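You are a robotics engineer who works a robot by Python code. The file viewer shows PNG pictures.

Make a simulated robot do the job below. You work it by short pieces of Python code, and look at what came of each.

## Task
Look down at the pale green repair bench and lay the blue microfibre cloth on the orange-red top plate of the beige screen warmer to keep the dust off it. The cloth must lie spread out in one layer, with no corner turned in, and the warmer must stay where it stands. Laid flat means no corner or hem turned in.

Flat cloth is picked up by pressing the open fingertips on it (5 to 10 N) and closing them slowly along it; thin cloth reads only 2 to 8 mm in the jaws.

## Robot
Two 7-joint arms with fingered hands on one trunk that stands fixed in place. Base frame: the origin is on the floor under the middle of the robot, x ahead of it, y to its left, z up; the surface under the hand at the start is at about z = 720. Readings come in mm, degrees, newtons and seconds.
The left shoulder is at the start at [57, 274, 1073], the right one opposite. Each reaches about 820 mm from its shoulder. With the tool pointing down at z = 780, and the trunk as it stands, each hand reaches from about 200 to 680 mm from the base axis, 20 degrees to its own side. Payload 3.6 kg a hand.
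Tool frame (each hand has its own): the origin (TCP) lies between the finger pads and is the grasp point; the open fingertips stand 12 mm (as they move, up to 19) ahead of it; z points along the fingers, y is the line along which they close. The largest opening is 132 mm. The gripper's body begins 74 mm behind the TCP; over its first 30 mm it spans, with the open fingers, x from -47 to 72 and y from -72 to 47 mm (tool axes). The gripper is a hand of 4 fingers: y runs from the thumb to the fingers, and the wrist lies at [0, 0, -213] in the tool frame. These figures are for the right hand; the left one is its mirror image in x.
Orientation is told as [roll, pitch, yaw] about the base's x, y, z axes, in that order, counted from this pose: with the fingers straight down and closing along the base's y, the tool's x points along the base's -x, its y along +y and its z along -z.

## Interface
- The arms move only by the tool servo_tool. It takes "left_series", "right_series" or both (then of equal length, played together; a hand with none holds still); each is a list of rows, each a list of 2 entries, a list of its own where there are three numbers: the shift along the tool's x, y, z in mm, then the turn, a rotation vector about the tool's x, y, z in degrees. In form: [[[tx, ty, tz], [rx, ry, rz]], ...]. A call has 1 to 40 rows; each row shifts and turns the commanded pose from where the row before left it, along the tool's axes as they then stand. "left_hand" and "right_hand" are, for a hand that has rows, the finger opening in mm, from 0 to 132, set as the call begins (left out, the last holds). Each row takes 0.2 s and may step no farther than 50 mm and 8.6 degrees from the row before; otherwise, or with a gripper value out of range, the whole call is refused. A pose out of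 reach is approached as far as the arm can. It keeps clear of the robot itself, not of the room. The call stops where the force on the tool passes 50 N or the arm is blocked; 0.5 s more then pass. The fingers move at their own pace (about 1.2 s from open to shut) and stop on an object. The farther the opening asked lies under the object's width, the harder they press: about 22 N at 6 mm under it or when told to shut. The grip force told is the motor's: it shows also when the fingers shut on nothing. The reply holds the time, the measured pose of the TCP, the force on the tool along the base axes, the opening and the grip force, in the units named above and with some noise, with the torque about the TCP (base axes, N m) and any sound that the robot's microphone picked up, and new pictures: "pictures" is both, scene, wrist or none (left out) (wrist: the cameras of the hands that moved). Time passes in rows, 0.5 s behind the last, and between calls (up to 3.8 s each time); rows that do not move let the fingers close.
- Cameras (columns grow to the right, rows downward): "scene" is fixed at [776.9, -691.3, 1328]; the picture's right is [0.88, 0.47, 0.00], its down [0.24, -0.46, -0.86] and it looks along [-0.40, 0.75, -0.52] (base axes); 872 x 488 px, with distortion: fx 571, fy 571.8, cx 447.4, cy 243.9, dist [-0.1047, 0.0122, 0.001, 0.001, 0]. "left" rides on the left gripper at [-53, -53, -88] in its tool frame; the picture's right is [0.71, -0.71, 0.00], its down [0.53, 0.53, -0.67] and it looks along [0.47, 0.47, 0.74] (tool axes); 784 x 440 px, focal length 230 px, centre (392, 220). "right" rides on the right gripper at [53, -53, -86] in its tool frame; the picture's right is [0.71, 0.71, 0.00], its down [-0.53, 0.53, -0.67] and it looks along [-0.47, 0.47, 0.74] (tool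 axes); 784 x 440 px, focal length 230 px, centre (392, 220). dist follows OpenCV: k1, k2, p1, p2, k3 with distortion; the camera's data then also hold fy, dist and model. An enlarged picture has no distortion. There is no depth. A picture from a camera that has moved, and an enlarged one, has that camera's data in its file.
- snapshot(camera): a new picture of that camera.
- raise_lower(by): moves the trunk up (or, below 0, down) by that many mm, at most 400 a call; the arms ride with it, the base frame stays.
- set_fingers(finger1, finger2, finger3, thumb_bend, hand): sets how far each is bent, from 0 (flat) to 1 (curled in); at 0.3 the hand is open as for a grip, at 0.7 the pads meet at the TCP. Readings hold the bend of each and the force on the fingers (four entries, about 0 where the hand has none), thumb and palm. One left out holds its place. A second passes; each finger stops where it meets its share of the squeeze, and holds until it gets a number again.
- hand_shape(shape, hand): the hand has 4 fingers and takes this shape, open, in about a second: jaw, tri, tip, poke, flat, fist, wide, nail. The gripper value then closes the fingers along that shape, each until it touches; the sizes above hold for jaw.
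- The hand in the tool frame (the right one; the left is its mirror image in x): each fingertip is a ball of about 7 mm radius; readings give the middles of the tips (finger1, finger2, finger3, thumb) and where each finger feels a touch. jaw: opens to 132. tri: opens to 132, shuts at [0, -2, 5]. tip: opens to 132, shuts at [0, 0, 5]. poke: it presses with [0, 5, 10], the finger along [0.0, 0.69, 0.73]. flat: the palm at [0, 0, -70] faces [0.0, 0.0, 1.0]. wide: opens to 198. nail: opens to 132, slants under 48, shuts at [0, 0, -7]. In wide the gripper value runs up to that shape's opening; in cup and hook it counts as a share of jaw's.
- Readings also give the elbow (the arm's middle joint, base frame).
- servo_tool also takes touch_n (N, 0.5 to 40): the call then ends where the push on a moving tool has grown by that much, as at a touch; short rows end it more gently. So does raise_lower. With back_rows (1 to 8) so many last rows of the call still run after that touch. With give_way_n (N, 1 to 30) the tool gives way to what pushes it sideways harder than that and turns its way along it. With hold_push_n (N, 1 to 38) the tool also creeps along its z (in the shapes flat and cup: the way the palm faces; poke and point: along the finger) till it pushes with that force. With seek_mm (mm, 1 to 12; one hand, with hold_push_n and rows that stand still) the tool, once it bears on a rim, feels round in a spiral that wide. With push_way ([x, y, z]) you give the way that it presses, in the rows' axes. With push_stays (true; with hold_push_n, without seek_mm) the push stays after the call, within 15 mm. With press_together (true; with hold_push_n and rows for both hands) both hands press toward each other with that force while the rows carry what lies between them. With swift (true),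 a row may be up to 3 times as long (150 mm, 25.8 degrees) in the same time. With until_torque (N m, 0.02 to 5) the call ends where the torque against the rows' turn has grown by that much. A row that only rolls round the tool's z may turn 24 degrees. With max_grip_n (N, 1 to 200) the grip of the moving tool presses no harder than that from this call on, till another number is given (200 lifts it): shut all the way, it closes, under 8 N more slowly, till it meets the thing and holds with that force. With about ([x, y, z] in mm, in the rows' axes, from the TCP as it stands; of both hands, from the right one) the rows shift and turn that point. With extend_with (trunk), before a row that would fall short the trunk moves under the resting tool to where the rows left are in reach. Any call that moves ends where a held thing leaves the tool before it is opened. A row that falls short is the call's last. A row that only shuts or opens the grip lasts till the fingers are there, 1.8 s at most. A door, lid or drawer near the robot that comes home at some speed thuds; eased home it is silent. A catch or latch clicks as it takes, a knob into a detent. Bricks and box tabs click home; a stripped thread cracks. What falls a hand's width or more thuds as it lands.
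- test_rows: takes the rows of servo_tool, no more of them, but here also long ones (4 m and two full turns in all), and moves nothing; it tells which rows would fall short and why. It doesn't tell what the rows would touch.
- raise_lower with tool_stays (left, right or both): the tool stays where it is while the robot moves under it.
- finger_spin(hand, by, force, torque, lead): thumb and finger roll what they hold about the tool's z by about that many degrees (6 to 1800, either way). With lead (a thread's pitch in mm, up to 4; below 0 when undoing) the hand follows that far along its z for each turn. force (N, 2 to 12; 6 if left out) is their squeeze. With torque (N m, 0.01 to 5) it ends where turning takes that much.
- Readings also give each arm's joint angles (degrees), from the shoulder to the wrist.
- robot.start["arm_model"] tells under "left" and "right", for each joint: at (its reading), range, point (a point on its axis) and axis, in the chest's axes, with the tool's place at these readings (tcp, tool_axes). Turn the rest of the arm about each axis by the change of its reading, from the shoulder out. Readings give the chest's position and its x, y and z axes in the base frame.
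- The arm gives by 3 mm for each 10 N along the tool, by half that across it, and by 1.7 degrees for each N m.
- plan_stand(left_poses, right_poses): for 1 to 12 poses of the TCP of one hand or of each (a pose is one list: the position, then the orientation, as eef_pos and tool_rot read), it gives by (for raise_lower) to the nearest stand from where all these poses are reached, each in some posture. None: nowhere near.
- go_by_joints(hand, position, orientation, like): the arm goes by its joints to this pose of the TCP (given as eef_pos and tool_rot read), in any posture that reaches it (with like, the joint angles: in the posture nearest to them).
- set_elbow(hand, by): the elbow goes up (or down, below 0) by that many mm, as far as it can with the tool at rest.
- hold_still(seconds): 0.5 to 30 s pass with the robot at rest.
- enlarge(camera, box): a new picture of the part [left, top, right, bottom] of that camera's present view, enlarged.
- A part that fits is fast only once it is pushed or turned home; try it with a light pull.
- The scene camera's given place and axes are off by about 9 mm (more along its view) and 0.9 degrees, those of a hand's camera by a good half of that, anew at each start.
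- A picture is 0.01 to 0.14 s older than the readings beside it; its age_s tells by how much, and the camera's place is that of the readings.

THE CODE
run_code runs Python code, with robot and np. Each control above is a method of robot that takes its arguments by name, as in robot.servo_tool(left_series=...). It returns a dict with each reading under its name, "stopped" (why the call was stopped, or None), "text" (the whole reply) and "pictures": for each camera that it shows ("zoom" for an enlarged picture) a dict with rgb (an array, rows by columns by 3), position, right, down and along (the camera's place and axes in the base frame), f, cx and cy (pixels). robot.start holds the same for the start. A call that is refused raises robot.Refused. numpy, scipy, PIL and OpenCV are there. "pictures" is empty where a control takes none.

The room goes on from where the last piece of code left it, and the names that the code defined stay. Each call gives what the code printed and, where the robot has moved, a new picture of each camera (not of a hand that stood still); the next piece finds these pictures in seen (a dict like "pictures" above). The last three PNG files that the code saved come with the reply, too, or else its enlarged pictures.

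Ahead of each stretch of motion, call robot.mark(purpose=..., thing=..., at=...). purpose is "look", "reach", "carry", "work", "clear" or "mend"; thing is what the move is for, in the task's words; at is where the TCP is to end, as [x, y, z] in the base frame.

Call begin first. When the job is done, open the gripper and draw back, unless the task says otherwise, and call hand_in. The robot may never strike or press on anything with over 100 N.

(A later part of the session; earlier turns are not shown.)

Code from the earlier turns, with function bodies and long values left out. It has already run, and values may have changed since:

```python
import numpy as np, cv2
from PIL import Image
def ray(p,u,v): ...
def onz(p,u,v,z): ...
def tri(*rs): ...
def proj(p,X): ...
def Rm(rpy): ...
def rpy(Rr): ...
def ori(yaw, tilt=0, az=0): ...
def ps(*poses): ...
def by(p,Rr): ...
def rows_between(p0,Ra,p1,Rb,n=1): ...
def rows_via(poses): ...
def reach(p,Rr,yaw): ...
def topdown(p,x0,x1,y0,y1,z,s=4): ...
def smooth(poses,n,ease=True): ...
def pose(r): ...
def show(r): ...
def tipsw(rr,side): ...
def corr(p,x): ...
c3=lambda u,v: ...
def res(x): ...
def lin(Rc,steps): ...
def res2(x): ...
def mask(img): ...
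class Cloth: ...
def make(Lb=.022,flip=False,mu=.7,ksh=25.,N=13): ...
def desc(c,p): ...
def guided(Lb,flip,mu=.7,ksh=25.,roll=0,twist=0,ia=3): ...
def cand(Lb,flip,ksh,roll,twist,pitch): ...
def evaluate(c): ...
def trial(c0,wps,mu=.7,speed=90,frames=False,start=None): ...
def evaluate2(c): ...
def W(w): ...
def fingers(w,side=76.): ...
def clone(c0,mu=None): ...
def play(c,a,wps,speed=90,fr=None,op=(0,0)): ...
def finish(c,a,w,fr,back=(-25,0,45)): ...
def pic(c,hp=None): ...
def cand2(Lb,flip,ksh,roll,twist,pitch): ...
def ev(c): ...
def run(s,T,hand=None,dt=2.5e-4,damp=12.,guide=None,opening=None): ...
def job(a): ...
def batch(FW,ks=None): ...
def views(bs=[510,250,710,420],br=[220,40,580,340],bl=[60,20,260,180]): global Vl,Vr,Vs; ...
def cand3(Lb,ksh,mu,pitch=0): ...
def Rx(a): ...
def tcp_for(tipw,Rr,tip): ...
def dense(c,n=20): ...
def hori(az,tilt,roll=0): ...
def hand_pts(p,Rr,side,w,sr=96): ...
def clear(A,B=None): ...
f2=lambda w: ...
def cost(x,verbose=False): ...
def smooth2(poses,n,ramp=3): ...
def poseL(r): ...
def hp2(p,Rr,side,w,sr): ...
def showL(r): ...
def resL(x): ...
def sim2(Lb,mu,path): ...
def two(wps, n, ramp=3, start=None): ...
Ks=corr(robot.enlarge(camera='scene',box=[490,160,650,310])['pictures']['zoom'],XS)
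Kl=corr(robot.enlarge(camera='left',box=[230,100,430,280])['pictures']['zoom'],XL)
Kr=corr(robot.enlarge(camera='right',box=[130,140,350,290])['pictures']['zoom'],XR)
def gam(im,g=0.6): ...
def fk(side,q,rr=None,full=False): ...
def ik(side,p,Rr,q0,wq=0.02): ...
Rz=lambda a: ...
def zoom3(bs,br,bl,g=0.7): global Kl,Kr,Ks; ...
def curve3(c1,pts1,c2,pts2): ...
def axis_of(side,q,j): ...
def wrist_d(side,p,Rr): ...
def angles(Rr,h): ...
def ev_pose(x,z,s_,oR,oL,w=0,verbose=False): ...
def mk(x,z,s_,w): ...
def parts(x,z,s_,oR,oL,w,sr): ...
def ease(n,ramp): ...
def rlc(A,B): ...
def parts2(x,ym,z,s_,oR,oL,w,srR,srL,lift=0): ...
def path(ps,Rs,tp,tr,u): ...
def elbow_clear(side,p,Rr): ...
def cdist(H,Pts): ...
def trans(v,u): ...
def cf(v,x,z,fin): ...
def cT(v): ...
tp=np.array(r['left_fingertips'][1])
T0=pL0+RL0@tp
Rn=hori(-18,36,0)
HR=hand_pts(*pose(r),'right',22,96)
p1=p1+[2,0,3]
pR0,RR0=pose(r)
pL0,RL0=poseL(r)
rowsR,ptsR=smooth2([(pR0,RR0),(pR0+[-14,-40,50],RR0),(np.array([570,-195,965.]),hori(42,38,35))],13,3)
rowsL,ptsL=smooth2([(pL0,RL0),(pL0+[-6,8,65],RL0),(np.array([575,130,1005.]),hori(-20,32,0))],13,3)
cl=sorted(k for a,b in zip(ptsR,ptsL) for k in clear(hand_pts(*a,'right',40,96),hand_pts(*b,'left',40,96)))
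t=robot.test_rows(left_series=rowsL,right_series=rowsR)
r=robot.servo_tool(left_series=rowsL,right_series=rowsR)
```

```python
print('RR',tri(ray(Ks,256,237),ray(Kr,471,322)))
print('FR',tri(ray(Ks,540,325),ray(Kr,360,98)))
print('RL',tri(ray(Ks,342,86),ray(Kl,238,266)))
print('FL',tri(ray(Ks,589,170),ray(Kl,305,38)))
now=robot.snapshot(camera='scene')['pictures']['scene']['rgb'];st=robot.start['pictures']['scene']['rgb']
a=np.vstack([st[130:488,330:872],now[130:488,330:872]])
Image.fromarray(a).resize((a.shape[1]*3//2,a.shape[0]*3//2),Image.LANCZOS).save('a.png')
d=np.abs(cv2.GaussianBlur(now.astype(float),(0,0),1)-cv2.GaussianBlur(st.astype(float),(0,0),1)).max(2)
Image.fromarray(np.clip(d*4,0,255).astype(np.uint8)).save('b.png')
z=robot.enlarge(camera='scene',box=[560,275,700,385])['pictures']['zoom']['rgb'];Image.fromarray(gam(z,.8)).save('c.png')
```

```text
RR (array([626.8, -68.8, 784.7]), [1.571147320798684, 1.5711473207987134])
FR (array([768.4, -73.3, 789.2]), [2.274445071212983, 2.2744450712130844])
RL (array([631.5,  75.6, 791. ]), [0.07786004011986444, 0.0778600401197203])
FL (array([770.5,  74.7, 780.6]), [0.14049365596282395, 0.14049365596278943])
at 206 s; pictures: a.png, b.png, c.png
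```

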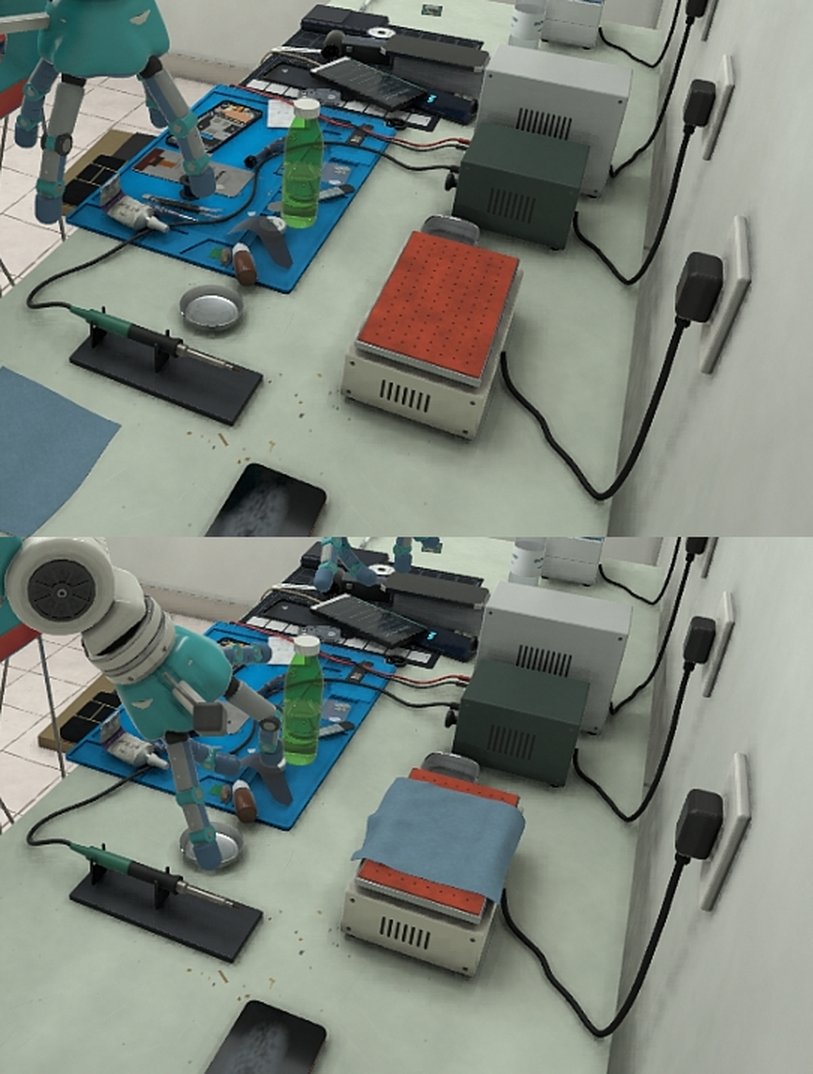

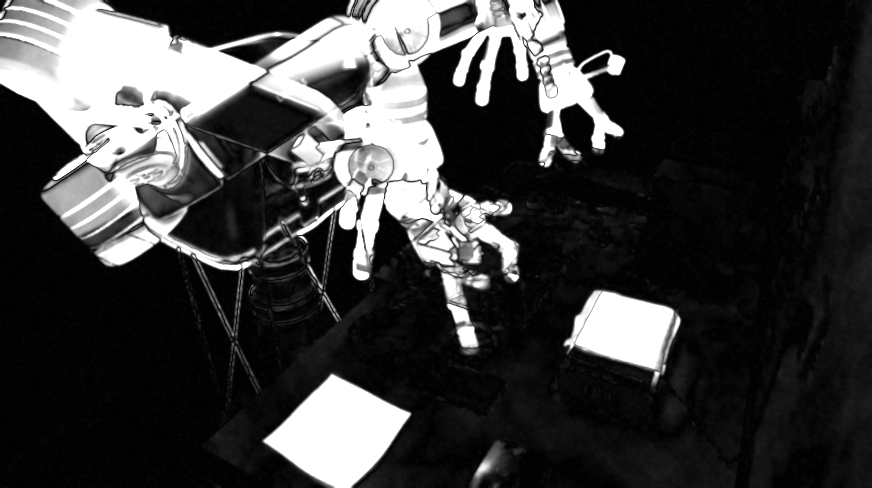

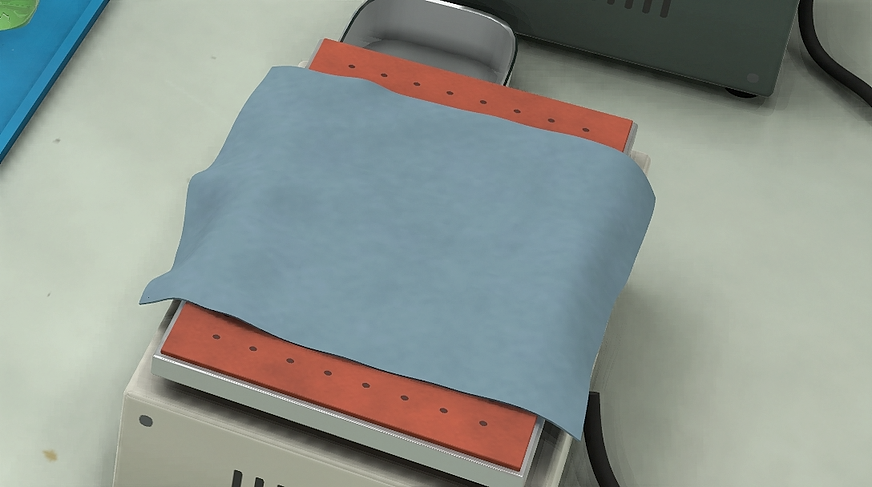

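Request:
hand_in()

```text
Handed in.
```

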